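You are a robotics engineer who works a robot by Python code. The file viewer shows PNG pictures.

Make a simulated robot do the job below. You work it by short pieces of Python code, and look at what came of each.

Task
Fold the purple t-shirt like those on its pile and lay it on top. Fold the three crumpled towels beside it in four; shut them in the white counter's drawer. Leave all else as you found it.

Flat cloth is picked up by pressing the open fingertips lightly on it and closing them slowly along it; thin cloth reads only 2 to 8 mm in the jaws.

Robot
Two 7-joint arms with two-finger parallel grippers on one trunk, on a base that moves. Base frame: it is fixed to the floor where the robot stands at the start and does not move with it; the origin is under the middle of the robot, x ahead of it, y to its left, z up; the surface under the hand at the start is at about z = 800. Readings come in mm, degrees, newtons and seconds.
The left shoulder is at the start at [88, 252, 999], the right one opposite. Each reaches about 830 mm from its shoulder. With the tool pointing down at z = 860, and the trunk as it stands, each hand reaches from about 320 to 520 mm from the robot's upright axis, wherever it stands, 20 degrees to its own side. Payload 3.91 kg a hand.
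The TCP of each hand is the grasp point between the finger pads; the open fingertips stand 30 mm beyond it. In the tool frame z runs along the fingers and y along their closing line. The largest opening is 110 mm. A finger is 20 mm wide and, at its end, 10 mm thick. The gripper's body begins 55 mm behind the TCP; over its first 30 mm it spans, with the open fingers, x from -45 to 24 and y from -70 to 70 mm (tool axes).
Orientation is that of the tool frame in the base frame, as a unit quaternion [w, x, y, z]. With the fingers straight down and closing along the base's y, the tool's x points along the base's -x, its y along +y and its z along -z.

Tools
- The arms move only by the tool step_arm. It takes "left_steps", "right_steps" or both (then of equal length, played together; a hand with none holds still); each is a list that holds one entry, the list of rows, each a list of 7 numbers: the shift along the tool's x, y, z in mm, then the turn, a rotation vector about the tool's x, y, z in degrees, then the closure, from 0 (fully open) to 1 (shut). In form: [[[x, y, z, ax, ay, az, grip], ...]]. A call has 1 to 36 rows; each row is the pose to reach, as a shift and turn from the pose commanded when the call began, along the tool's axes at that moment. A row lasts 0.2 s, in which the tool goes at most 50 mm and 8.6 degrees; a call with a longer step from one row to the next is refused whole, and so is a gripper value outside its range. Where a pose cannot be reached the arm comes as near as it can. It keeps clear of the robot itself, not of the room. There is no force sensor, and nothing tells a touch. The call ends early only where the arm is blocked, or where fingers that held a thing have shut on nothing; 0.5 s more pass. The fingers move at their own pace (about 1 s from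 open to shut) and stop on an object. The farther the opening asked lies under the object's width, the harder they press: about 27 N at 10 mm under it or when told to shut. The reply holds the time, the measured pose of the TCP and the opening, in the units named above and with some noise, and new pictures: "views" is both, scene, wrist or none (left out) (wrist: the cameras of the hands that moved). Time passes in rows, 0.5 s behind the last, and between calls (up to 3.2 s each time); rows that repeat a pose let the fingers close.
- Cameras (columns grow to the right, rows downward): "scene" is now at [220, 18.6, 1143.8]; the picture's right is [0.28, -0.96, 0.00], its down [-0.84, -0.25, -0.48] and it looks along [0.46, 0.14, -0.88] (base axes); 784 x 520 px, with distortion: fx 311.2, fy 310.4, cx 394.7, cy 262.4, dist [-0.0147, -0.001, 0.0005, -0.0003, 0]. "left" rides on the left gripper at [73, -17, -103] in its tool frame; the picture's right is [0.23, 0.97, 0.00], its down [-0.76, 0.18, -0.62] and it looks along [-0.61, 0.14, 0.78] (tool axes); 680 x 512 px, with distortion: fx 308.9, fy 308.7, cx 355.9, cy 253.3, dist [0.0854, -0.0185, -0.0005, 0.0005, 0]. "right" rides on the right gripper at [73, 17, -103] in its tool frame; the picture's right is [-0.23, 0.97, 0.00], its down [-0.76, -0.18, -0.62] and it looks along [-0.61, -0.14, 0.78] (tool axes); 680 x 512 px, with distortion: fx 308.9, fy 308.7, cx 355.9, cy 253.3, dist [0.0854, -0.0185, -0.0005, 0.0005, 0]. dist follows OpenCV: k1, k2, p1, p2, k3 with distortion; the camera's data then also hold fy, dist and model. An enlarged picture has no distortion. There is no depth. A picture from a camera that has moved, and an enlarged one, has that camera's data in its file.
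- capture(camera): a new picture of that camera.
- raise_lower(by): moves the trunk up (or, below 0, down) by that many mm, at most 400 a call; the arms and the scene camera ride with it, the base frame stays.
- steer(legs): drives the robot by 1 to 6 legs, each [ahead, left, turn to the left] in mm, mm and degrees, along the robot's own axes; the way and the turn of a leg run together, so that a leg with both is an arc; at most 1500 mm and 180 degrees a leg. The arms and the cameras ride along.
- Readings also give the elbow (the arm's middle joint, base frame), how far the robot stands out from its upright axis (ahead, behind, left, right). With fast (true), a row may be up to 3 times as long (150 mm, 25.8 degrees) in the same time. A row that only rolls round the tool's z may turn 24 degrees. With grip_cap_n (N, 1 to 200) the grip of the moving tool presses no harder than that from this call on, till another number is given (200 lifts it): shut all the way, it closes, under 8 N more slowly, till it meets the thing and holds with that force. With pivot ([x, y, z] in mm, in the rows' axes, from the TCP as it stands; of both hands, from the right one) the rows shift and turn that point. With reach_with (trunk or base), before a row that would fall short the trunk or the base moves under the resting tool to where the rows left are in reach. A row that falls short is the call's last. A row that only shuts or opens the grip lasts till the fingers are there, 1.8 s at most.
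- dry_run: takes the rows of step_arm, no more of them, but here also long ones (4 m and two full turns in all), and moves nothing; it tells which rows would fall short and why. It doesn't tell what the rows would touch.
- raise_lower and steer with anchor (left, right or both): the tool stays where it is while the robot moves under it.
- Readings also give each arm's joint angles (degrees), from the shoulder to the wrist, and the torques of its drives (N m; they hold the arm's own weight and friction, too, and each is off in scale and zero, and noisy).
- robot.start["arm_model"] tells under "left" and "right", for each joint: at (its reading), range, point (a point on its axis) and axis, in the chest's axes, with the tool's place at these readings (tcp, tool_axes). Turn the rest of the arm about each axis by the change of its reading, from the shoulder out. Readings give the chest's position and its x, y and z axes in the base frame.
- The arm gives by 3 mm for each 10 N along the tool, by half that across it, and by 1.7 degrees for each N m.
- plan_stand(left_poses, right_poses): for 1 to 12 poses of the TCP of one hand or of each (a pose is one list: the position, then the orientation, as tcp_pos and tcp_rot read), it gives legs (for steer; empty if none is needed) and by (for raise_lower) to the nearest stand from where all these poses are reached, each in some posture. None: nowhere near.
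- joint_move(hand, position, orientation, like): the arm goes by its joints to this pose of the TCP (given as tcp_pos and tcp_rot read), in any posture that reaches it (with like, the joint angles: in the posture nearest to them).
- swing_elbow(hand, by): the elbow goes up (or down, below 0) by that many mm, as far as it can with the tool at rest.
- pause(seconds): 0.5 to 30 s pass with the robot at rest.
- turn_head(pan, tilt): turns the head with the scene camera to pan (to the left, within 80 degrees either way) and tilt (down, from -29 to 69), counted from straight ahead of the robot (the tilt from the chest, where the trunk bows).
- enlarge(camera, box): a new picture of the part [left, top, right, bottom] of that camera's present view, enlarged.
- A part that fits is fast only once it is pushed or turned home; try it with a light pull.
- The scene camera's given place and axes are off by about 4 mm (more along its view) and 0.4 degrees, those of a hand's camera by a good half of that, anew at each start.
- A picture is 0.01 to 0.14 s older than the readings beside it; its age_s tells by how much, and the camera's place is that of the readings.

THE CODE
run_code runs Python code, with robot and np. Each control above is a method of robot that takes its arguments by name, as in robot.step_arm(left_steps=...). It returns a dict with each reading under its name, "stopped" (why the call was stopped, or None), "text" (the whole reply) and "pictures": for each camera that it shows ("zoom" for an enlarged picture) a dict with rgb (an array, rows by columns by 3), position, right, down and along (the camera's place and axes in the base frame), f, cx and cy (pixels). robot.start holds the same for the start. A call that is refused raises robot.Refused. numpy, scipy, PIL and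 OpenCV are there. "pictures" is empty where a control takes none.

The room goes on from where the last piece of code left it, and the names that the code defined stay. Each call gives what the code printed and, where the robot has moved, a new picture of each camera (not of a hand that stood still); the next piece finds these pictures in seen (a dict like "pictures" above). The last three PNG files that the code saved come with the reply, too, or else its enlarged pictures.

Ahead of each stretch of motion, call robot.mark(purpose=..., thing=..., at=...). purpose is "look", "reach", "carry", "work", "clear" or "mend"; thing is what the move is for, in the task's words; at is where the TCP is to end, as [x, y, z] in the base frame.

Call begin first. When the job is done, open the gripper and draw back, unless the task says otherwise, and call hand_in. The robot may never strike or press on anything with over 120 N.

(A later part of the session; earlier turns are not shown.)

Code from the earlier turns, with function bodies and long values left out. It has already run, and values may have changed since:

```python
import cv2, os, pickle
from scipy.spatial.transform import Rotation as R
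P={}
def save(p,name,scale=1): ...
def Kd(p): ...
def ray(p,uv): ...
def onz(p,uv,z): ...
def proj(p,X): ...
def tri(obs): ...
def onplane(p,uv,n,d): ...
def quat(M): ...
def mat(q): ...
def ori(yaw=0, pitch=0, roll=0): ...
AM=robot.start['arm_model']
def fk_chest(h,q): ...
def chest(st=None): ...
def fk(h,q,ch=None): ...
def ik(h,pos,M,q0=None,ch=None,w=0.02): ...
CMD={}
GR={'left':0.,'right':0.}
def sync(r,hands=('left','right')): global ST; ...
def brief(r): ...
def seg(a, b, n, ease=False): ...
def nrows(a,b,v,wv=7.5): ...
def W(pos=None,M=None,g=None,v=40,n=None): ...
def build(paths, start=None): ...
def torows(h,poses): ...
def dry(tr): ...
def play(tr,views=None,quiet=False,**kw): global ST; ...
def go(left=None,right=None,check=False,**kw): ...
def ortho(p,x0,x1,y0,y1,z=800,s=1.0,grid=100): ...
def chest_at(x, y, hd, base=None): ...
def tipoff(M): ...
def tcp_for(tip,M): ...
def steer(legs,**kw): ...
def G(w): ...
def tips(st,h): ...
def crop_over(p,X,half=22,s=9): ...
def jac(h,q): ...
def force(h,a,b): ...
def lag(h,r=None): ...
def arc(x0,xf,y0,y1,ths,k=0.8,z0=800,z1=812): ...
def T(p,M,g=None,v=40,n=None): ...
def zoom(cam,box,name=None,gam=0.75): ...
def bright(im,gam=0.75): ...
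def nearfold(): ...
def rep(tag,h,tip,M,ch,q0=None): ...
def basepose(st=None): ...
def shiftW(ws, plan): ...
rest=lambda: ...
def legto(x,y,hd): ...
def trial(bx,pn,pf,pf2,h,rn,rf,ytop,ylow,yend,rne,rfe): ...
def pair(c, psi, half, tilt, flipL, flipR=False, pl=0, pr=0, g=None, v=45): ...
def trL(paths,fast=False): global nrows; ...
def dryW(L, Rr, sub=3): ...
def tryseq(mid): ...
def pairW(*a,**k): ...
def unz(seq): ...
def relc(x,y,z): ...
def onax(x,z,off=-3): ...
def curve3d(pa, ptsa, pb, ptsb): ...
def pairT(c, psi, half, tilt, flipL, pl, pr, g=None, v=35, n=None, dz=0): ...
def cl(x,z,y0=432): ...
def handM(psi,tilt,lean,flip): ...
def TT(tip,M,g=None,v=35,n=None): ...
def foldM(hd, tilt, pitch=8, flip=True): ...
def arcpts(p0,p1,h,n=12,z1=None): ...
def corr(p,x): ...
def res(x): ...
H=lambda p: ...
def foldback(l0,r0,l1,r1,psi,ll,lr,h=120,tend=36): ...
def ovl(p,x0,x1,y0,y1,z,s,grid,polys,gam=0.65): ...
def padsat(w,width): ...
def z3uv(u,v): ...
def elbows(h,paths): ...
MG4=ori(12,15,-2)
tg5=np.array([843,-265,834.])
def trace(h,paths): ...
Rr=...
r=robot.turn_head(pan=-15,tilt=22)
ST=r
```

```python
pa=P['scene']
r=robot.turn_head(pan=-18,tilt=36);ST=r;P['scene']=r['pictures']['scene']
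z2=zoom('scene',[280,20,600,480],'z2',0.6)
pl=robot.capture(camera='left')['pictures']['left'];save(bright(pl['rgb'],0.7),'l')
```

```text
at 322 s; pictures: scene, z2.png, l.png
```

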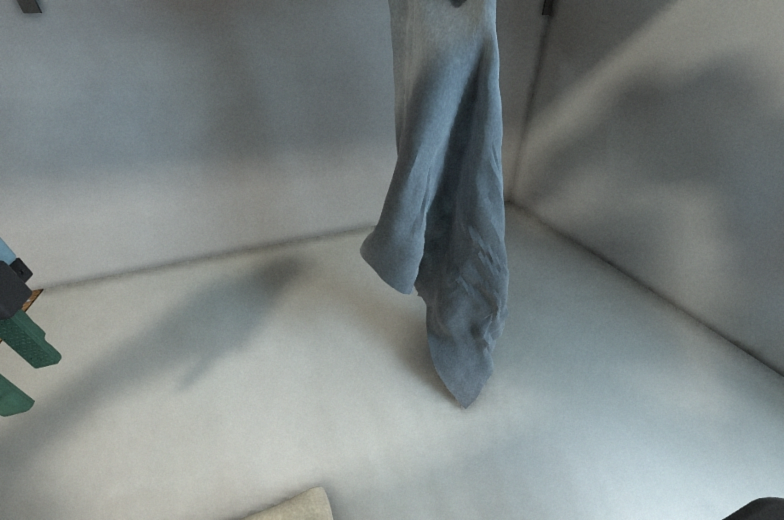

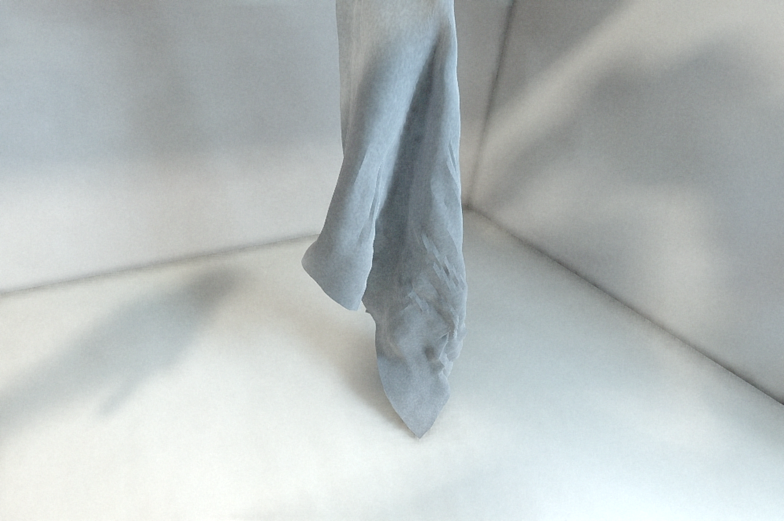

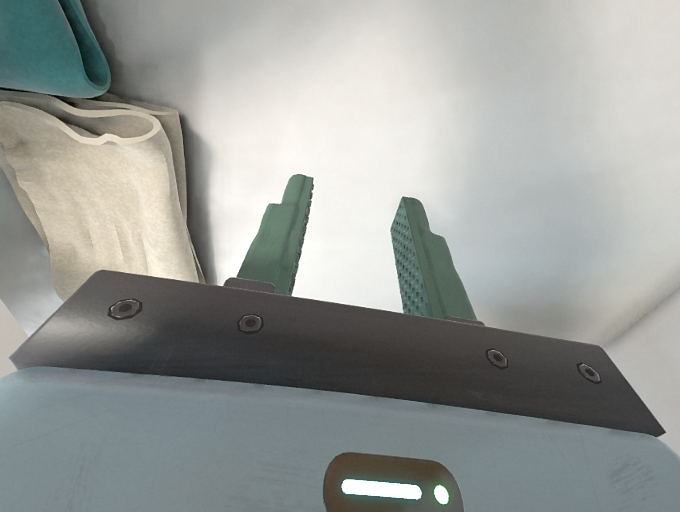

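```python
za=zoom('scene',[340,190,480,320],'za',0.55)
zb=zoom('scene',[390,270,540,420],'zb',0.55)
ps=H(P['scene'])
print(ps['position'],onz(ps,(467,407),800),onz(ps,(467,407),815))
```

```text
[ 385.76076651  184.79952773 1186.41499661] [[566.7  40.5 800. ]] [[559.6  46.1 815. ]]
at 322 s; pictures: za.png, zb.png
```

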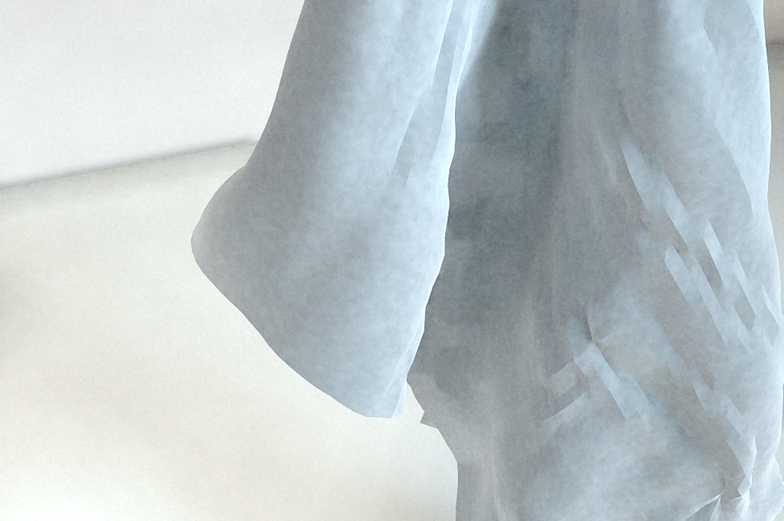

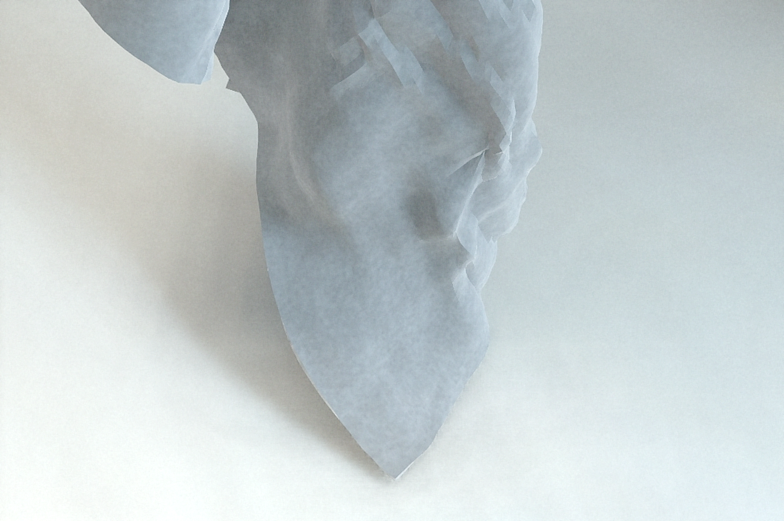

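```python
print(np.array(AM['left']['range']).round())
for uv in [(395,480),(335,412),(285,340),(440,420),(487,330)]:
    print(uv,onz(H(zb),uv,800),onz(H(zb),uv,830))
for uv in [(400,413),(192,245),(422,420)]:
    print(uv,[onplane(H(za),uv,np.array([1.,0,0]),x)[0] for x in (600,650,700)])
for tip in ([580,40,798],[600,120,798],[620,200,798]):
  for yaw,pit,rol in [(-10,8,-8),(-40,10,-6),(-55,12,-5),(-55,20,-5)]:
    rep(str((tip,yaw,pit,rol)),'left',tip,ori(yaw,pit,rol),chest())
```

```text
[[ -66.  170.]
 [ -23.  147.]
 [-147.  147.]
 [   2.  144.]
 [-164.  164.]
 [-115.  115.]
 [-172.  172.]]
(395, 480) [[564.8  42.6 800. ]] [[550.9  53.7 830. ]]
(335, 412) [[596.4  52.6 800. ]] [[580.1  62.9 830. ]]
(285, 340) [[632.5  59.  800. ]] [[613.4  68.8 830. ]]
(440, 420) [[581.6  14.9 800. ]] [[566.4  28.1 830. ]]
(487, 330) [[612.7 -24.  800. ]] [[595.1  -7.8 830. ]]
(400, 413) [array([600. , 107.8, 984.7]), array([650. ,  89.8, 937.7]), array([700. ,  71.8, 890.6])]
(192, 245) [array([ 600. ,  154.6, 1043.3]), array([ 650. ,  147.5, 1009.8]), array([700. , 140.5, 976.4])]
(422, 420) [array([600. , 102. , 980.9]), array([650. ,  82.6, 933. ]), array([700. ,  63.3, 885. ])]
([580, 40, 798], -10, 8, -8) left [125. -11. -90.  83.  83. -81.  82.] err 0 0 elbow [ 546.  382. 1012.]
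([580, 40, 798], -40, 10, -6) left [126. -11. -90.  82.  87. -79.  50.] err 0 0 elbow [ 546.  383. 1017.]
([580, 40, 798], -55, 12, -5) left [126. -10. -90.  82.  88. -77.  35.] err 0 0 elbow [ 547.  388. 1015.]
([580, 40, 798], -55, 20, -5) left [121.  -6. -87.  91.  77. -75.  39.] err 0 0 elbow [551. 413. 992.]
([600, 120, 798], -10, 8, -8) left [124.   3. -88.  95.  82. -83.  80.] err 0 0 elbow [ 556.  461. 1004.]
([600, 120, 798], -40, 10, -6) left [125.   3. -89.  93.  86. -80.  48.] err 0 0 elbow [ 556.  462. 1011.]
([600, 120, 798], -55, 12, -5) left [125.   4. -89.  94.  87. -78.  33.] err 0 0 elbow [ 556.  466. 1010.]
([600, 120, 798], -55, 20, -5) left [120.   8. -86. 101.  78. -75.  36.] err 0 0 elbow [554. 492. 986.]
([620, 200, 798], -10, 8, -8) left [123.  16. -87. 103.  83. -83.  75.] err 0 0 elbow [ 548.  537. 1003.]
([620, 200, 798], -40, 10, -6) left [125.  16. -89. 101.  87. -80.  43.] err 0 0 elbow [ 548.  537. 1009.]
([620, 200, 798], -55, 12, -5) left [124.  17. -89. 101.  88. -78.  27.] err 0 0 elbow [ 547.  541. 1008.]
([620, 200, 798], -55, 20, -5) left [120.  21. -86. 108.  81. -74.  29.] err 0 0 elbow [539. 567. 988.]
at 322 s; pictures: none, as the robot has not moved
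```

```python
Rr=[T([690,5,1130],ori(42,33,-5),v=35),T([745,-85,1010],ori(36,24,0),v=35),T([790,-160,915],ori(30,17,3),v=32)]
print(trace('right',Rr));go(right=Rr,check=True)
robot.mark(purpose='work',thing='grey towel',at=[790,-160,945])
r=go(right=Rr,views='both')
P['scene']=r['pictures']['scene']
z2=zoom('scene',[330,180,620,440],'z2',0.6)
save(bright(ortho(H(P['scene']),480,950,-330,250,z=803,s=1.8,grid=100),0.6),'o')
```

```text
[[ 650   42 1224  461 -232 1171  553  -19 1375    0]
 [ 661   29 1203  461 -242 1157  567  -31 1356    0]
 [ 672   15 1182  460 -251 1145  581  -43 1338    0]
 [ 682    2 1161  459 -260 1132  595  -55 1319    0]
 [ 694  -16 1137  457 -268 1119  612  -70 1299    0]
 [ 706  -34 1113  455 -275 1107  628  -86 1278    0]
 [ 718  -51 1089  453 -281 1096  646 -101 1257    0]
 [ 730  -69 1065  452 -285 1086  663 -117 1236    0]
 [ 743  -87 1041  452 -288 1077  680 -132 1215    0]
 [ 752 -102 1022  452 -289 1070  694 -145 1198    0]
 [ 762 -116 1004  454 -290 1064  707 -158 1181    0]
 [ 772 -131  985  456 -289 1057  721 -171 1163    0]
 [ 782 -146  966  459 -287 1052  735 -184 1146    0]
 [ 791 -161  947  464 -284 1046  748 -197 1128    0]]
14 rows; dry: every row is in reach
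t 325.2 stopped: None base [140.6, 211.3, 1.8] chest [213.6, 212.0, 1023.8]
  left [637.2, 468.1, 960.0] w 40.6 q [140.6, 48.5, -86.3, 105.1, 104.0, -102.0, -31.1] el [448.0, 701.0, 1079.0] tq [15.08, -1.67, 8.63, -1.93, -0.09, 0.01, -0.06]
  right [791.4, -161.2, 946.1] w 13.1 q [131.5, 53.9, -79.4, 74.4, 94.5, -89.7, -7.0] el [464.1, -282.9, 1042.1] tq [19.15, 0.16, 8.16, -0.55, -0.18, -0.23, -0.03]
at 325 s; pictures: scene, right, z2.png, o.png
```

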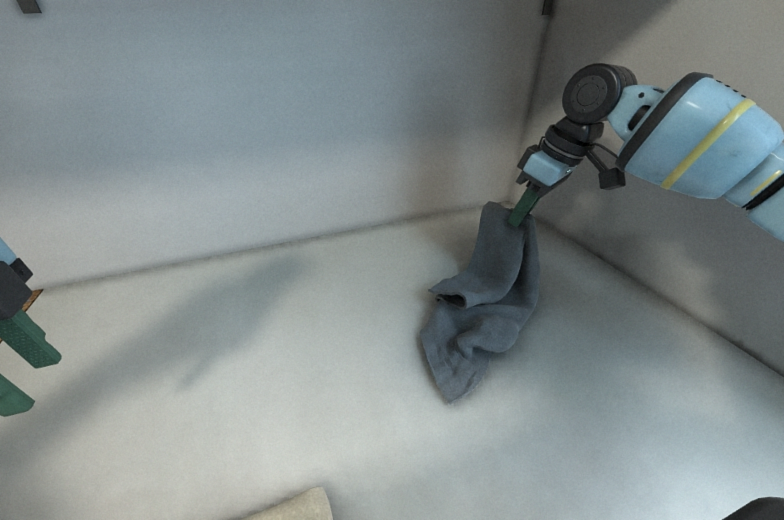

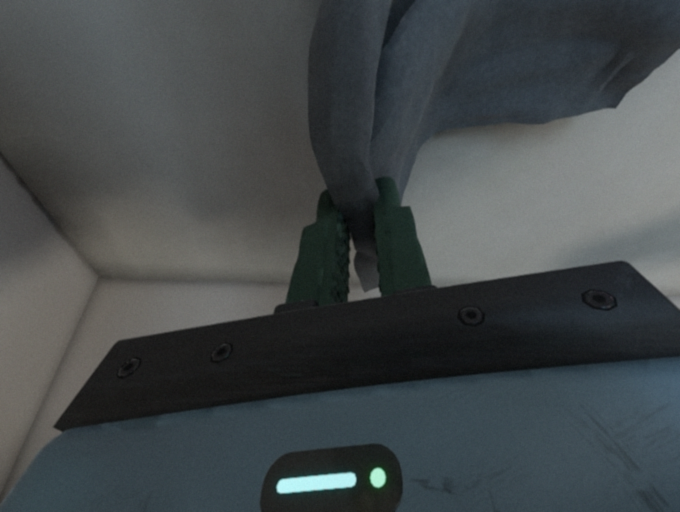

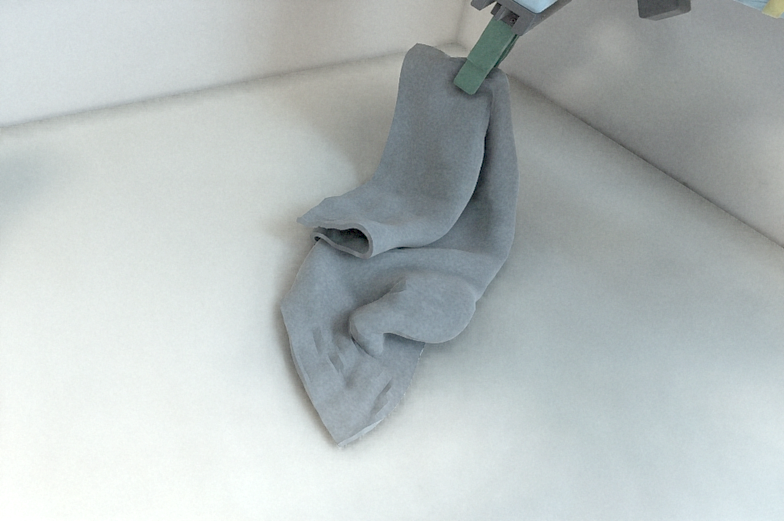

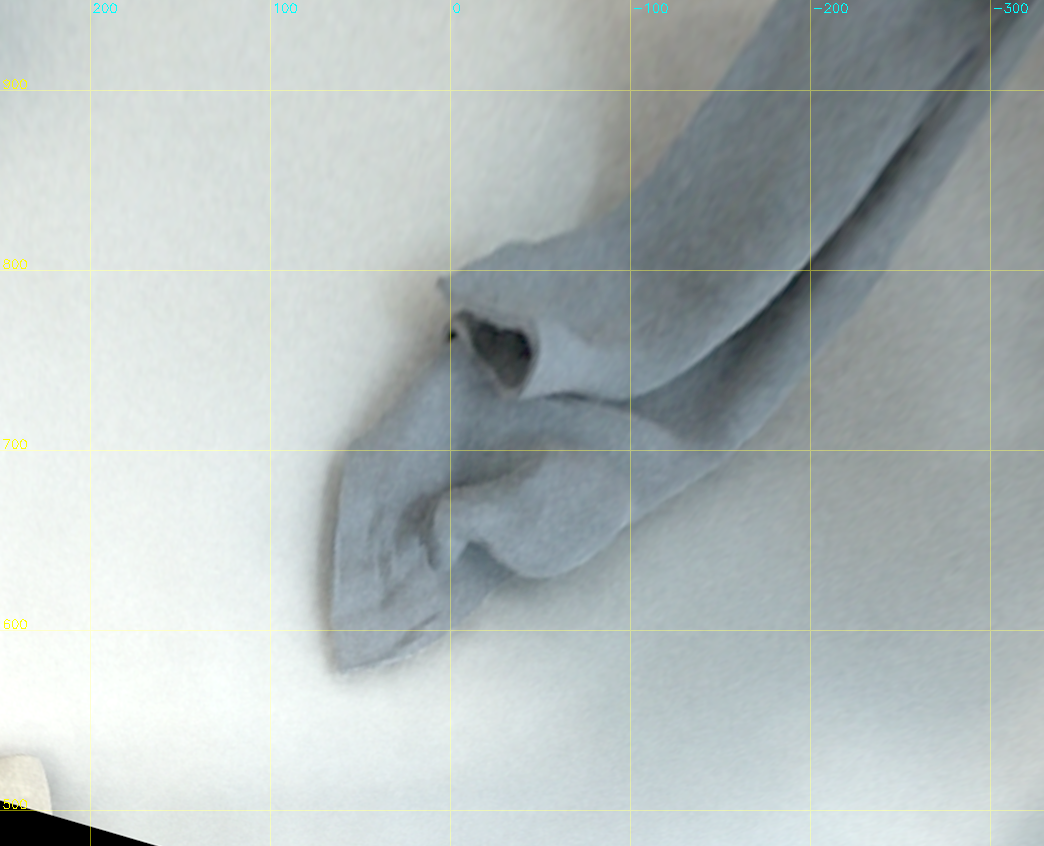

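```python
za=zoom('scene',[410,265,500,330],'za',0.55)
zb=zoom('scene',[405,320,525,415],'zb',0.55)
P['right']=r['pictures']['right']
zc=zoom('right',[480,0,680,150],'zc',0.55)
```

```text
at 325 s; pictures: za.png, zb.png, zc.png
```

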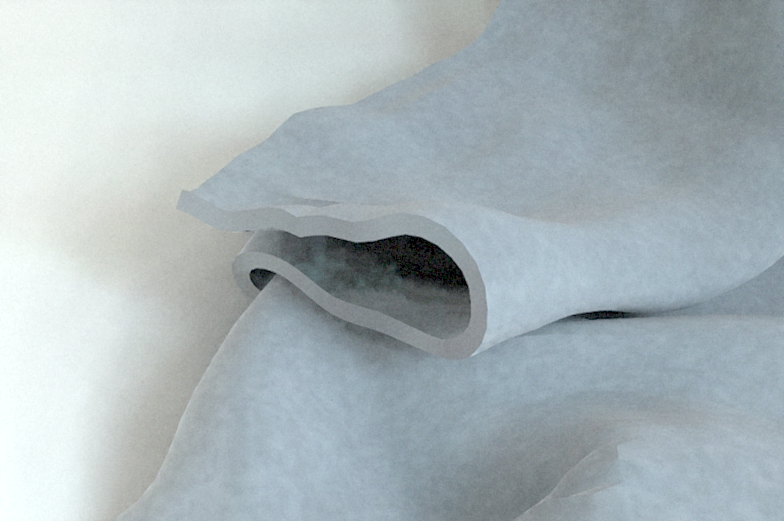

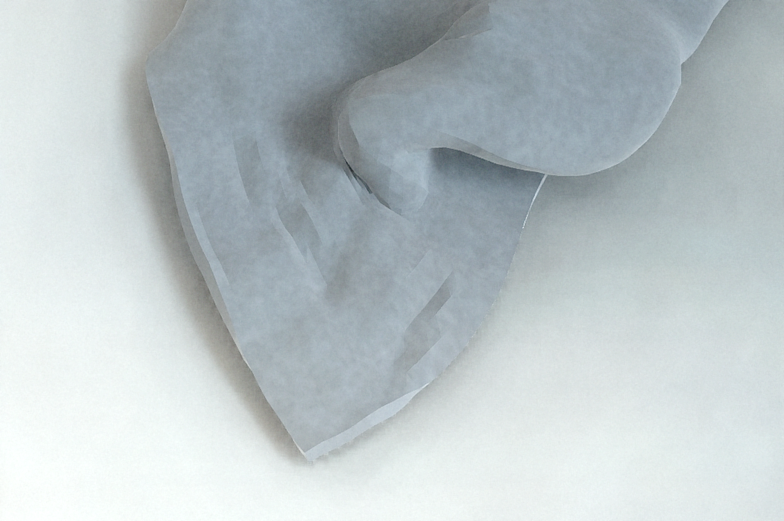

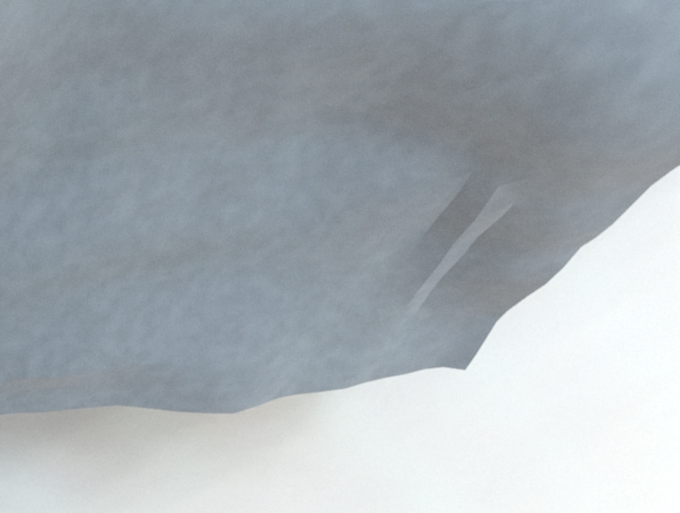

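```python
print('D',tri([(H(za),(184,191)),(zc,(467,369))]))
print('AD bump',tri([(H(za),(300,113)),(zc,(237,412))]))
print('AD',curve3d(H(za),[(230,160),(300,113),(355,103),(430,65),(480,35)],zc,[(467,369),(400,375),(330,390),(237,412),(125,405),(0,413)]))
print('CD',curve3d(H(za),[(215,207),(275,208),(330,215),(390,213),(440,225)],zc,[(467,369),(497,322),(545,285),(582,245),(650,185),(680,165)]))
for uv in [(245,270),(275,275),(460,350)]:
    print(uv,[onz(H(za),uv,z)[0] for z in (805,815,825)])
print('C',[onz(H(zb),uv,803)[0] for uv in [(308,456),(245,355),(175,180),(150,65),(425,388),(490,320)]])
```

```text
D (array([753.7,  21.9, 840.9]), [0.9, 0.9])
AD bump (array([775.1, -14.3, 836.9]), [1.0, 1.0])
AD [[ 7.809e+02 -3.000e-01  8.231e+02  6.100e+00]
 [ 7.758e+02 -1.400e+01  8.375e+02  1.030e+01]
 [ 7.779e+02 -2.840e+01  8.354e+02  1.400e+00]
 [ 7.746e+02 -4.420e+01  8.451e+02  1.000e+00]
 [ 7.710e+02 -5.340e+01  8.540e+02  1.500e+00]]
CD [[746.8  18.2 842.3   4.6]
 [736.6   9.5 848.3   2.9]
 [724.7   3.1 854.8   0.9]
 [713.6  -4.  862.9   2.6]
 [708.1 -12.1 862.2  49.6]]
(245, 270) [array([764. ,   1.7, 805. ]), array([754. ,   6.5, 815. ]), array([744.1,  11.3, 825. ])]
(275, 275) [array([760.5,  -4.1, 805. ]), array([750.6,   0.9, 815. ]), array([740.8,   5.8, 825. ])]
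(460, 350) [array([726.8, -33. , 805. ]), array([717.8, -27.3, 815. ]), array([708.9, -21.6, 825. ])]
C [array([575.9,  60.7, 803. ]), array([604.7,  64.8, 803. ]), array([659.7,  62.7, 803. ]), array([700.6,  55.1, 803. ]), array([583.8,  25.9, 803. ]), array([596. ,   1.3, 803. ])]
at 325 s; pictures: none, as the robot has not moved
```

```python
Dp=np.array([753.7,21.9,840.5]);fb=np.array([-0.19,-0.98,0.]);fb/=np.linalg.norm(fb);nD=np.array([0.25,0.06,0.96])
def mkM(f,th,n,side):
    z=f*np.sin(np.radians(th))+np.array([0,0,-1.])*np.cos(np.radians(th))
    y=n-(n@z)*z;y/=np.linalg.norm(y);x=np.cross(y,z)
    if x@side<0: x=-x;y=-y
    return np.c_[x,y,z]
MD=mkM(fb,52,nD,np.array([1.,0,0]))
print(MD.round(2))
hov=Dp-fb*45+[0,0,8]
Ll=[TT([720,300,905],R.from_matrix(CMD['left'][1]).__mul__(R.from_rotvec(0.55*R.from_matrix(CMD['left'][1].T@MD).as_rotvec())).as_matrix(),G(34),v=45),TT(hov+[3,50,15],MD,G(32),v=45),TT(hov,MD,v=25)]
print(trace('left',Ll));go(left=Ll,check=True)
# body clearance
w=TT(Dp+fb*20+[0,0,-8],MD)
print([ (w['pos']+MD@np.array([x,y,z])).round() for x in(-45,24) for y in(-70,70) for z in(-55,)], (w['pos']+MD@np.array([73,-17,-103])).round())
```

```text
[[ 0.97  0.2  -0.15]
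 [ 0.01 -0.63 -0.77]
 [-0.25  0.75 -0.62]]
[[ 647  449  956  454  696 1075  640  460 1145    0]
 [ 657  430  952  461  690 1069  645  453 1140    0]
 [ 667  411  948  469  684 1063  652  446 1134    0]
 [ 677  391  944  476  677 1056  659  439 1128    0]
 [ 687  372  941  483  669 1049  668  432 1120    0]
 [ 698  353  937  491  660 1041  678  424 1112    0]
 [ 708  333  933  499  650 1032  689  417 1103    0]
 [ 718  314  929  507  638 1022  702  409 1093    0]
 [ 726  285  921  518  619 1010  715  391 1078    0]
 [ 735  255  913  528  597  997  729  372 1062    0]
 [ 744  226  905  537  572  984  744  353 1047    0]
 [ 752  196  897  544  543  972  761  331 1030    0]
 [ 761  167  889  549  509  963  779  309 1014    0]
 [ 769  138  881  552  467  960  798  285  998    0]
 [ 768  121  876  551  452  959  797  268  993    0]
 [ 767  104  871  550  436  960  796  251  988    0]
 [ 766   88  866  549  420  960  795  235  983    0]]
17 rows; dry: every row is in reach
[array([705., 110., 843.]), array([733.,  22., 947.]), array([771., 111., 825.]), array([800.,  22., 930.])] [837. 115. 882.]
at 325 s; pictures: scene
```

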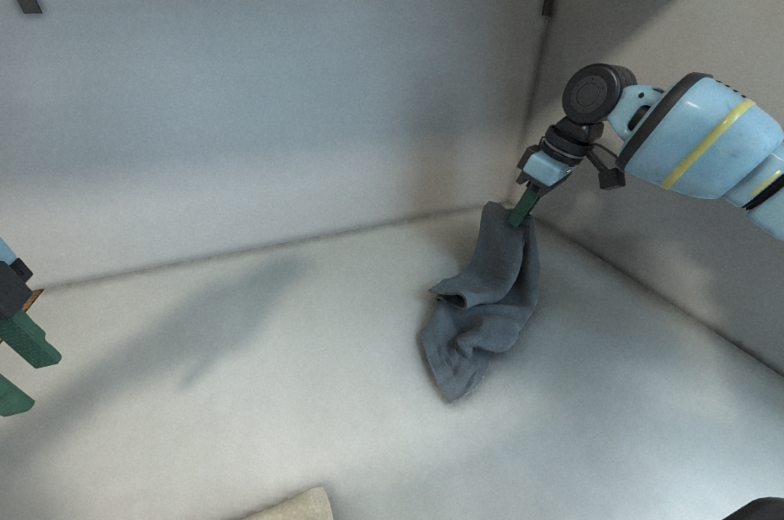

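```python
robot.mark(purpose='reach',thing='grey towel',at=[float(v) for v in TT(Dp+fb*22,MD)['pos']])
r=go(left=Ll,views='both')
P['left']=r['pictures']['left'];P['scene']=r['pictures']['scene']
za=zoom('scene',[370,245,500,335],'za',0.55)
zc=zoom('left',[230,100,490,300],'zc',0.6)
```

```text
t 329.9 stopped: None base [140.6, 211.3, 1.8] chest [213.7, 212.0, 1023.6]
  left [765.0, 86.9, 865.3] w 31.4 q [113.3, -4.9, -66.8, 43.2, 109.8, -70.9, -135.3] el [547.9, 419.0, 955.9] tq [20.53, -0.77, 5.98, 2.93, 0.48, 0.55, 0.0]
  right [791.4, -160.9, 945.9] w 13.1 q [131.5, 53.9, -79.4, 74.5, 94.4, -89.7, -7.0] el [464.1, -282.9, 1042.1] tq [19.05, 0.39, 8.08, -1.0, -0.11, -0.27, -0.03]
at 330 s; pictures: scene, left, za.png, zc.png
```

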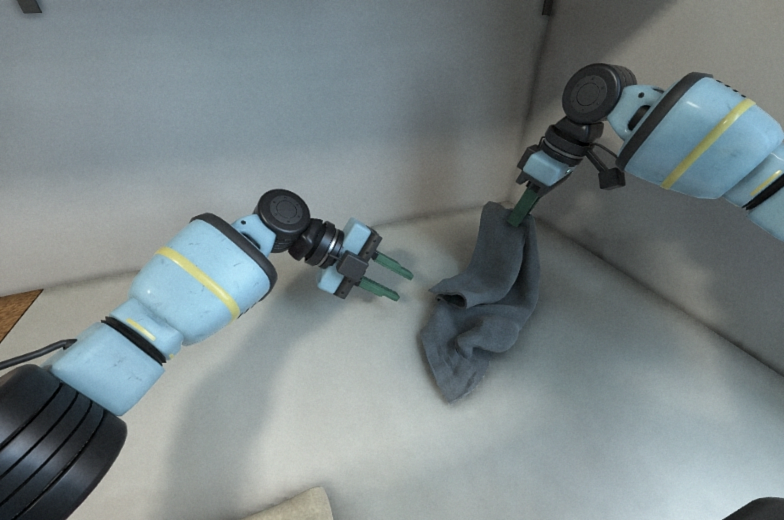

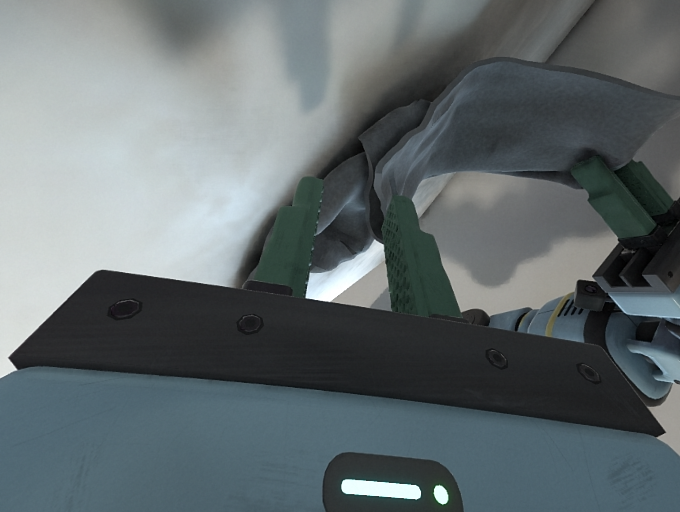

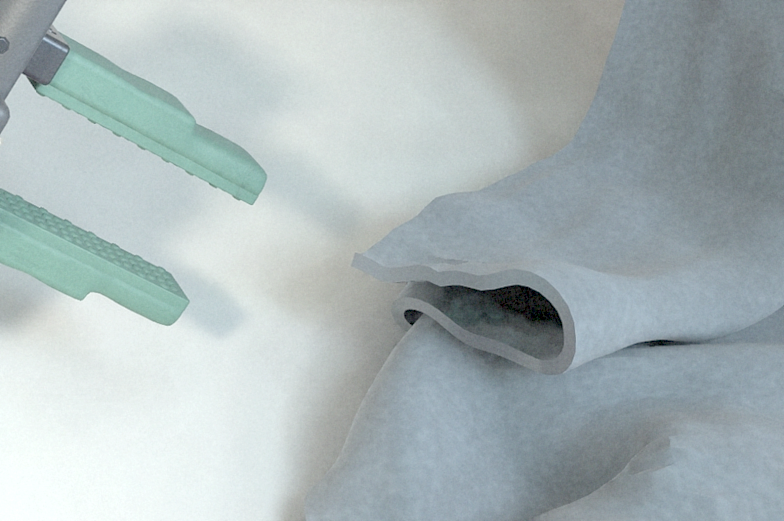

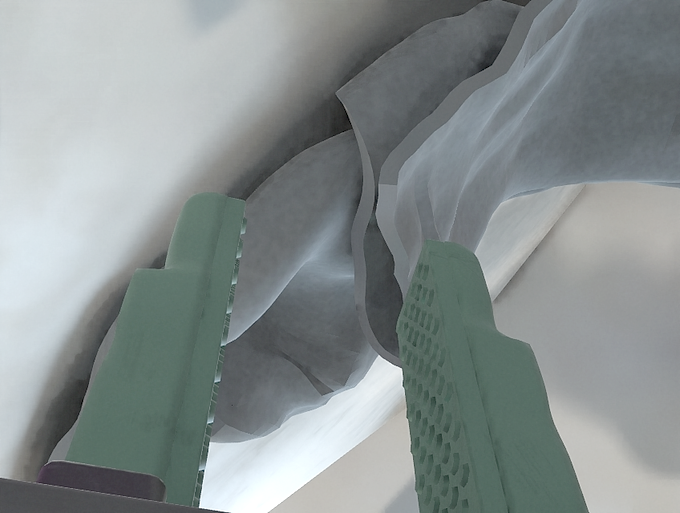

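```python
print('D top',tri([(H(za),(358,253)),(zc,(397,186))]),'D bot',tri([(H(za),(353,266)),(zc,(379,184))]))
print('curl',curve3d(H(za),[(392,305),(398,320),(412,296),(440,308),(470,330),(520,352)],zc,[(337,93),(350,120),(362,160),(366,200),(355,235),(355,290),(365,330),(385,360)]))
print('CD',curve3d(H(za),[(380,268),(430,268),(480,273),(520,272)],zc,[(397,186),(396,230),(407,265),(405,300)]))
# check: where the head sees my own tips
tp=tips(ST,'left');print(tp.round(1))
print(proj(H(za),tp.reshape(-1,3))[0].round())
```

```text
D top (array([759. ,  20.4, 835.1]), [1.8, 1.8]) D bot (array([757.3,  22.5, 831.9]), [1.8, 1.8])
curl [[ 7.234e+02  2.420e+01  8.486e+02  1.000e+00]
 [ 7.281e+02  1.970e+01  8.375e+02  2.000e-01]
 [ 7.189e+02  2.060e+01  8.548e+02  3.000e-01]
 [ 7.140e+02  1.430e+01  8.531e+02  5.000e-01]
 [ 7.083e+02  7.500e+00  8.481e+02  1.700e+00]
 [ 7.004e+02 -4.100e+00  8.440e+02  1.700e+00]]
CD [[ 7.448e+02  1.880e+01  8.428e+02  4.000e-01]
 [ 7.327e+02  9.000e+00  8.505e+02  1.620e+01]
 [ 7.264e+02 -3.400e+00  8.507e+02  2.990e+01]
 [ 7.221e+02 -1.350e+01  8.522e+02  4.440e+01]]
[[[766.9  73.7 832.6]
  [764.9  80.  825.1]
  [745.5  79.7 830.2]
  [747.6  73.4 837.7]]

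 [[773.4  53.9 856.1]
  [775.4  47.5 863.6]
  [756.1  47.3 868.7]
  [754.   53.6 861.2]]]
[[176. 283.]
 [158. 310.]
 [178. 341.]
 [197. 312.]
 [234. 195.]
 [253. 167.]
 [276. 193.]
 [257. 222.]]
at 330 s; pictures: none, as the robot has not moved
```

```python
of=np.array([7.5,15.5])
Dt,_=tri([(H(za),np.array([358,253])+of),(zc,(397,186))]);print(Dt,_)
print('curl',curve3d(H(za),np.array([(392,305),(398,320),(412,296),(440,308),(470,330)])+of,zc,[(337,93),(350,120),(362,160),(366,200)]))
print('curl low',tri([(H(za),np.array([400,325])+of),(zc,(337,93))]),'top',tri([(H(za),np.array([420,298])+of),(zc,(366,200))]))
print('AD',curve3d(H(za),np.array([(395,230),(437,197),(480,190),(540,162)])+of,zc,[(397,186),(405,160),(445,120),(470,90),(505,70),(520,40),(545,10)]))
def drawtips(p,im,w,width,off=(0,0),col=(255,0,0)):
    for pl in padsat(w,width):
        q=(proj(p,np.array(pl))[0]-off).round().astype(np.int32);cv2.polylines(im,[q],True,col,1)
gD=Dt+fb*20+[0,0,1]
ia=bright(za['rgb'],0.55).copy();ic=bright(zc['rgb'],0.6).copy()
for wd,col in((28,(255,0,0)),(3,(255,255,0))):
    drawtips(H(za),ia,TT(gD,MD),wd,of,col);drawtips(zc,ic,TT(gD,MD),wd,(0,0),col)
save(ia,'a');save(ic,'c')
```

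```text
[756.4  18.2 832.6] [0.1, 0.1]
curl [[750.4   8.4 814.5   1. ]
 [753.4   4.5 804.5   1.1]
 [742.    6.3 825.   10.5]
 [737.9  -1.1 821.8  11.1]
 [731.6  -8.4 816.6   3.2]]
curl low (array([755.7,   2.8, 799.1]), [0.6, 0.6]) top (array([740.6,   4.9, 823.1]), [1.6, 1.6])
AD [[ 7.685e+02  1.000e+00  8.275e+02  1.200e+00]
 [ 7.808e+02 -1.840e+01  8.262e+02  9.000e-01]
 [ 7.878e+02 -3.700e+01  8.192e+02  1.000e-01]
 [ 7.906e+02 -5.910e+01  8.234e+02  4.390e+01]]
at 330 s; pictures: a.png, c.png
```

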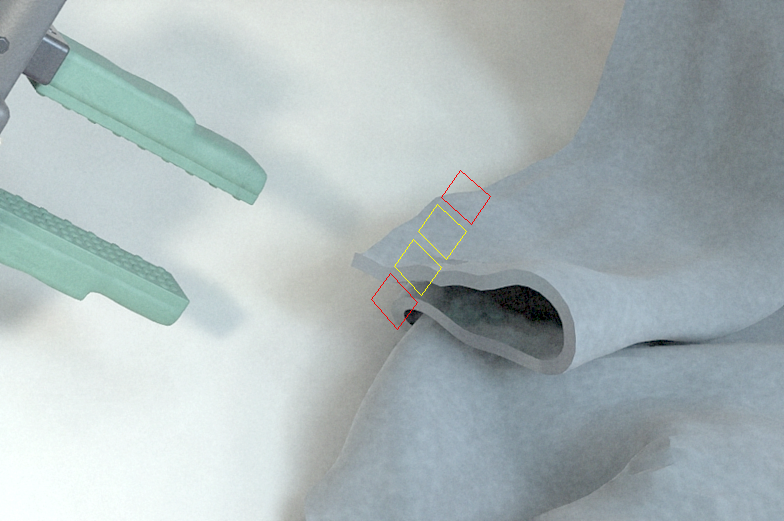

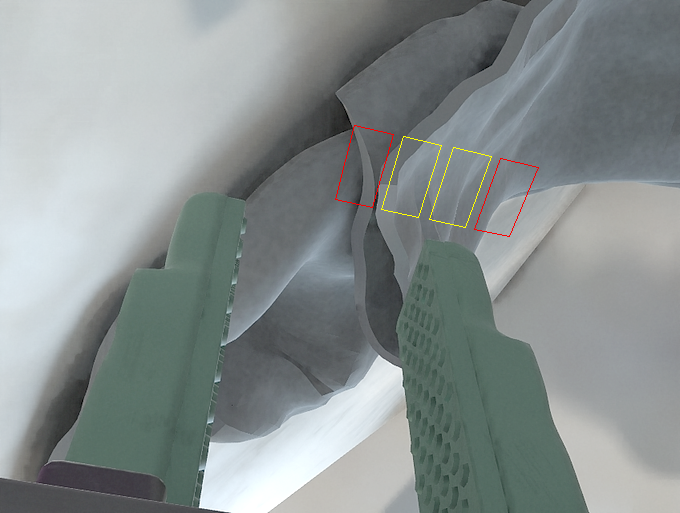

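```python
gD=Dt+fb*23+[3,0,1]
Ll=[TT(gD-fb*38+[0,0,-3],MD,G(28),v=20),TT(gD,MD,v=15),W(g=1,n=4),W(n=2)]
go(left=Ll,check=True)
r=go(left=Ll,views='both');print(lag('left'))
za=zoom('scene',[370,245,500,335],'za',0.55)
zc=zoom('left',[230,100,490,300],'zc',0.6)
```

```text
11 rows; dry: left hand would fall short: row 4, 5, 6, 7, 8, 9, 10, 11 (row 4: the arm would meet the robot's body; short by 6.0 mm and 0.0 degrees; the last pose is in reach with the trunk moved by -200.0 mm; with reach_with the robot looks for a place from which the rows are in reach)
t 331.2 stopped: None base [140.6, 211.3, 1.8] chest [213.7, 212.3, 1023.6]
  left [761.4, 35.7, 849.6] w 28.6 q [114.2, -16.1, -65.6, 27.8, 108.5, -70.1, -140.9] el [534.0, 356.0, 965.1] tq [19.85, -1.37, 4.21, 3.4, 0.59, 0.4, 0.0]
  right [791.7, -160.6, 946.4] w 13.1 q [131.5, 53.9, -79.4, 74.5, 94.5, -89.7, -7.0] el [464.1, -282.9, 1042.1] tq [19.02, 0.97, 8.3, -0.93, -0.15, -0.31, 0.01]
(array([ 2.2, 18.4, -1.2]), array([-0.1, -0.2, -0.1]))
at 331 s; pictures: scene, left, za.png, zc.png
```

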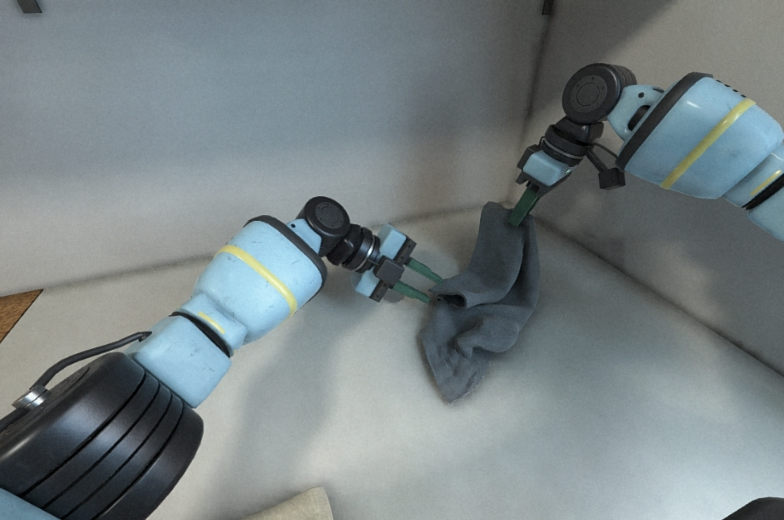

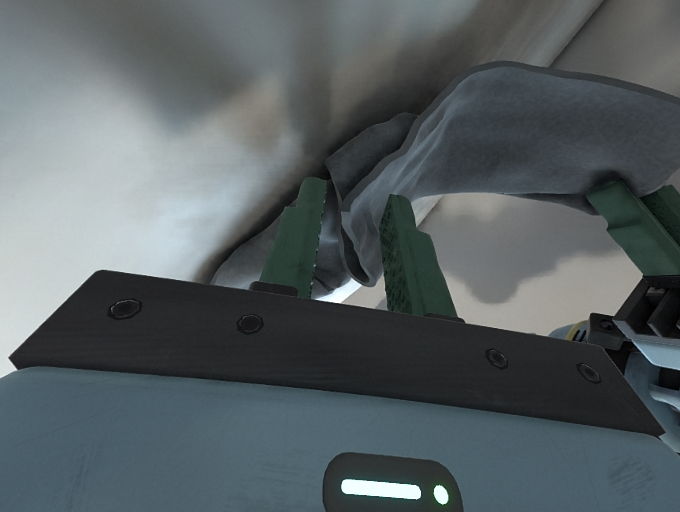

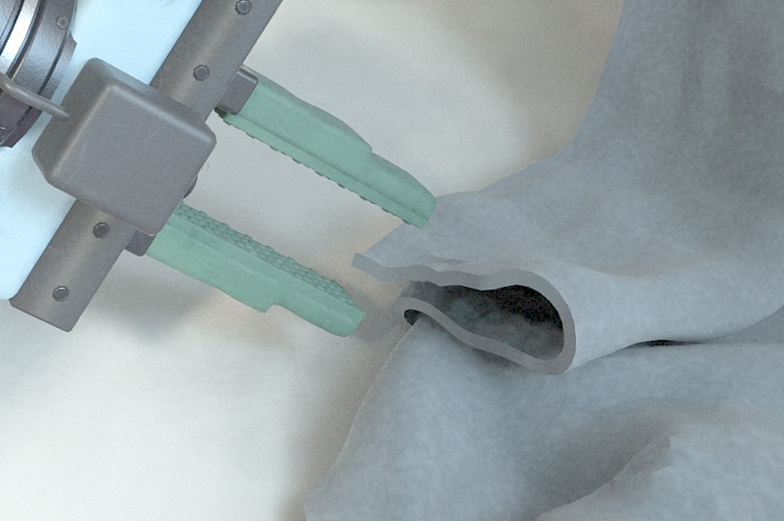

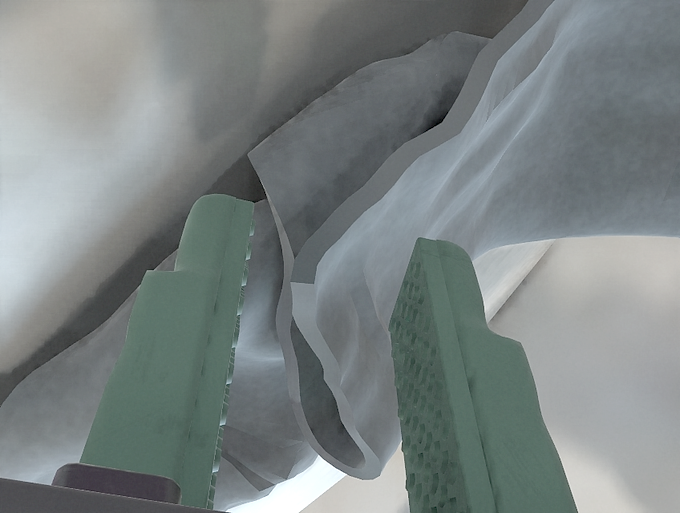

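```python
sync(ST,['left']);GR['left']=G(28)
def ok(r): return 'every row is in reach' in r['text']
for az,th in [(-92,53),(-88,54),(-84,55),(-90,57)]:
    f2=np.array([np.cos(np.radians(az)),np.sin(np.radians(az)),0]);M2=mkM(f2,th,nD,np.array([1.,0,0]))
    g2=Dt+fb*22+[4,0,1]
    Ll=[TT(g2,M2,G(28),v=10),W(g=1,n=4),W(n=2)]
    print(az,th,trace('left',Ll)[-1],[ (Ll[0]['pos']+M2@np.array([x,y,-55])).round()[2] for x in(-45,24) for y in(-70,70)]);go(left=Ll,check=True)
```

```text
-92 53 [757  19 850 539 384 947 762 171 965   0] [np.float64(842.0), np.float64(948.0), np.float64(824.0), np.float64(930.0)]
8 rows; dry: every row is in reach
-88 54 [755  19 850 541 399 940 750 173 962   0] [np.float64(840.0), np.float64(948.0), np.float64(823.0), np.float64(930.0)]
8 rows; dry: every row is in reach
-84 55 [754  19 850 543 412 935 738 174 959   0] [np.float64(838.0), np.float64(947.0), np.float64(821.0), np.float64(929.0)]
9 rows; dry: every row is in reach
-90 57 [756  20 849 539 398 932 756 179 952   0] [np.float64(835.0), np.float64(946.0), np.float64(817.0), np.float64(928.0)]
8 rows; dry: every row is in reach
at 331 s; pictures: scene
```

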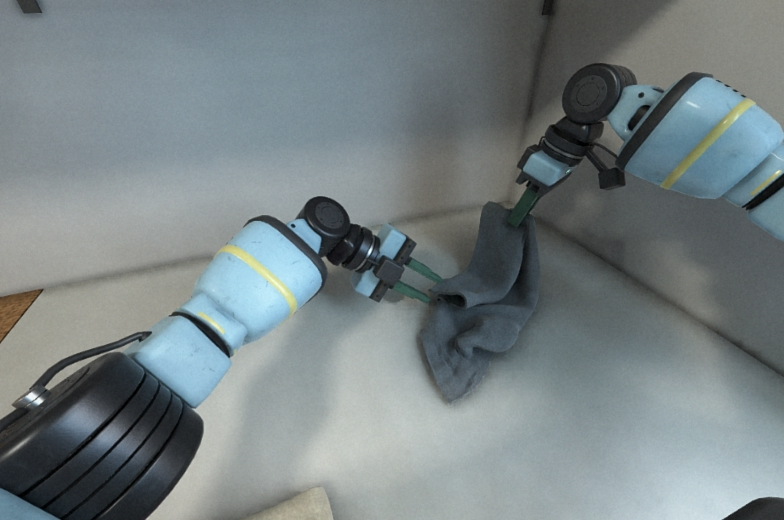

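```python
def run(left=None,right=None,views='both',**kw):
    d=go(left=left,right=right,check=True)
    if not ok(d): print('NOT RUN');return None
    r=go(left=left,right=right,views=views,**kw)
    for k,v in r['pictures'].items(): P[k]=v
    return r
f2=np.array([np.cos(np.radians(-92)),np.sin(np.radians(-92)),0]);MD=mkM(f2,53,nD,np.array([1.,0,0]))
gD=Dt+fb*24+[4,0,1]
Ll=[TT(gD,MD,G(28),v=10),W(g=1,n=4),W(n=2)]
r=run(left=Ll);print(lag('left'))
za=zoom('scene',[370,245,500,335],'za',0.55)
zc=zoom('left',[230,100,490,300],'zc',0.6)
```

```text
8 rows; dry: every row is in reach
t 333.7 stopped: None base [140.6, 211.3, 1.8] chest [213.7, 212.0, 1023.4]
  left [756.9, 16.6, 849.9] w 3.0 q [113.1, -11.1, -72.8, 42.7, 107.6, -57.2, -124.3] el [541.0, 383.0, 954.1] tq [20.29, -1.67, 6.19, 2.1, 0.48, 0.57, -0.03]
  right [791.6, -160.9, 946.3] w 13.1 q [131.5, 53.9, -79.4, 74.5, 94.5, -89.7, -7.0] el [464.1, -282.9, 1042.1] tq [19.03, 0.56, 8.34, -0.76, -0.05, -0.21, -0.05]
(array([ 0.3, -0.4, -0.6]), array([0.3, 0.2, 0.3]))
at 334 s; pictures: scene, left, za.png, zc.png
```

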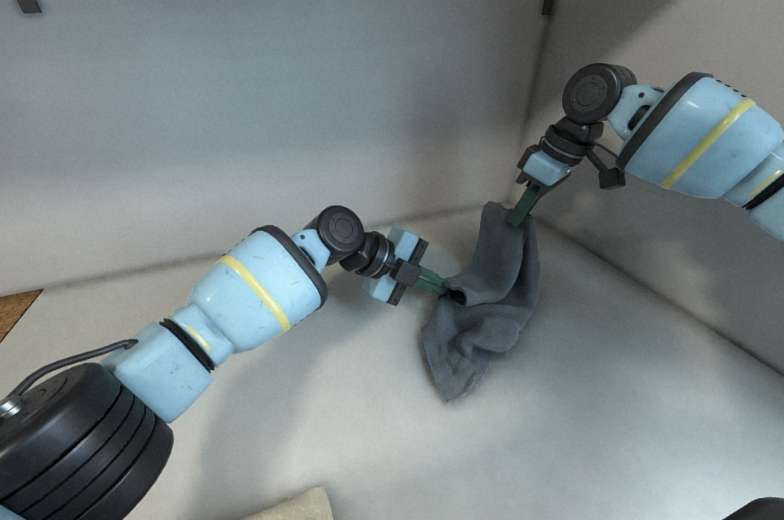

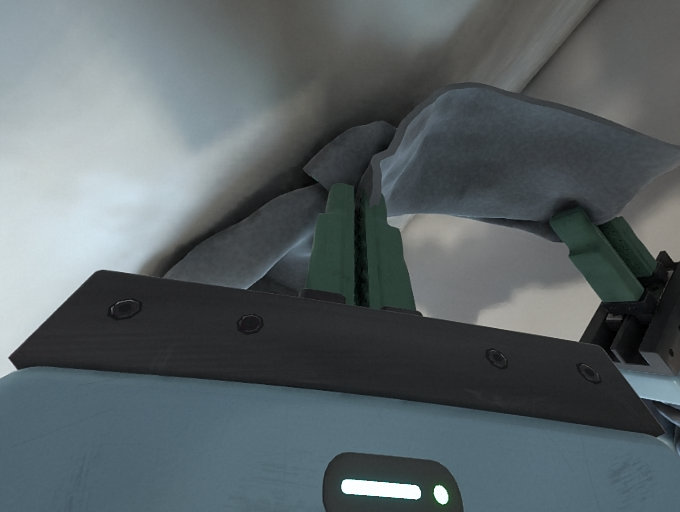

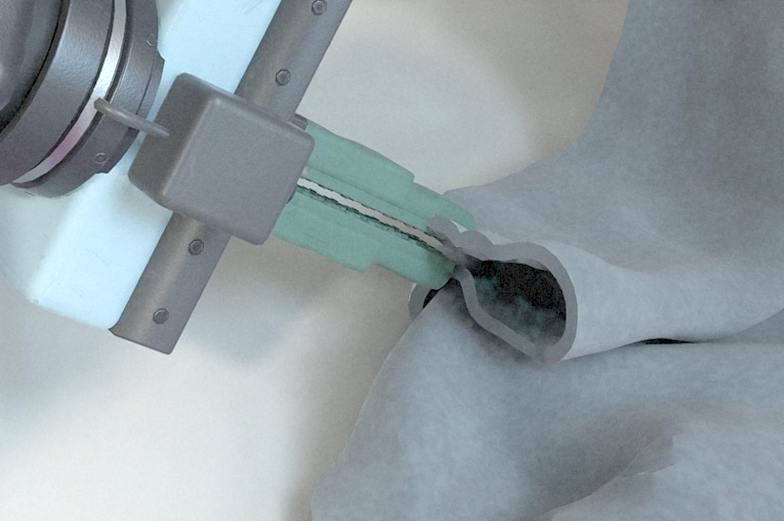

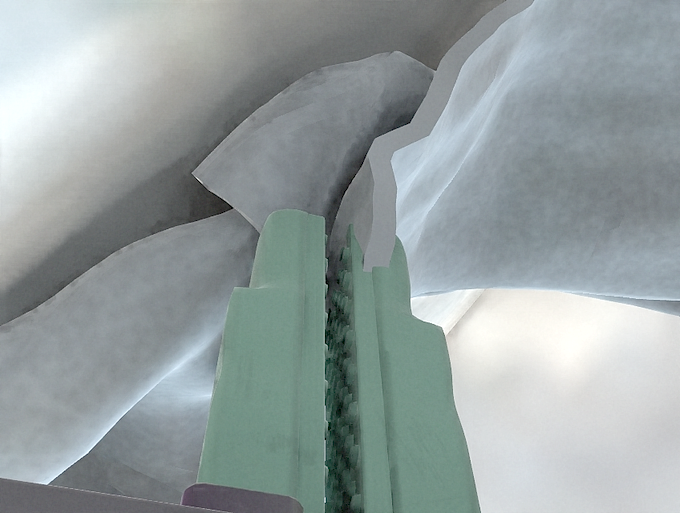

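```python
MC=ori(2,6,-4)
tC=np.array([587,52,798.])
MD2=mkM(np.array([0.,-1,0]),45,np.array([0.3,0,0.95]),np.array([1.,0,0]))
Rr=[T([785,-160,865],ori(25,15,3),v=30),W(g=G(40),n=3),T([765,-150,935],ori(20,13,2),v=35),T([640,5,915],ori(8,8,-2),G(38),v=45),T(tC+[0,0,62],MC,v=35)]
Ll=[W(),W(),TT(gD+[-2,20,25],MD),TT([748,60,890],MD2),W()]
print(trace('right',Rr)[::3])
robot.mark(purpose='reach',thing='grey towel',at=[float(v) for v in tcp_for(tC,MC)])
r=run(left=Ll,right=Rr)
if r:
    im=ovl(P['right'],530,700,-40,130,802,5,25,padsat(T(tC,MC),38));save(im,'o')
    za=zoom('scene',[330,200,560,420],'za',0.55)
```

```text
[[ 789 -161  922  462 -287 1033  748 -194 1104    0]
 [ 787 -161  897  460 -289 1025  747 -190 1080    0]
 [ 775 -154  943  460 -287 1044  736 -177 1128    0]
 [ 719  -87  958  458 -287 1055  685  -98 1145    0]
 [ 646    7  946  484 -259 1065  618   10 1134    0]
 [ 594   54  891  508 -233 1051  573   67 1079    0]]
16 rows; dry: every row is in reach
t 337.6 stopped: None base [140.6, 211.3, 1.8] chest [213.4, 211.9, 1024.0]
  left [748.6, 79.3, 909.2] w 3.0 q [120.6, 0.2, -75.1, 59.6, 104.8, -63.8, -103.9] el [555.1, 448.0, 994.1] tq [19.77, -0.34, 7.74, 1.34, 0.35, 0.6, -0.03]
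  right [593.2, 54.1, 890.7] w 37.3 q [132.7, 42.5, -86.1, 123.3, 93.2, -97.6, 80.8] el [507.9, -232.9, 1049.9] tq [16.2, 1.19, 8.19, -2.51, -0.17, -0.45, -0.15]
at 338 s; pictures: scene, right, left, o.png, za.png
```

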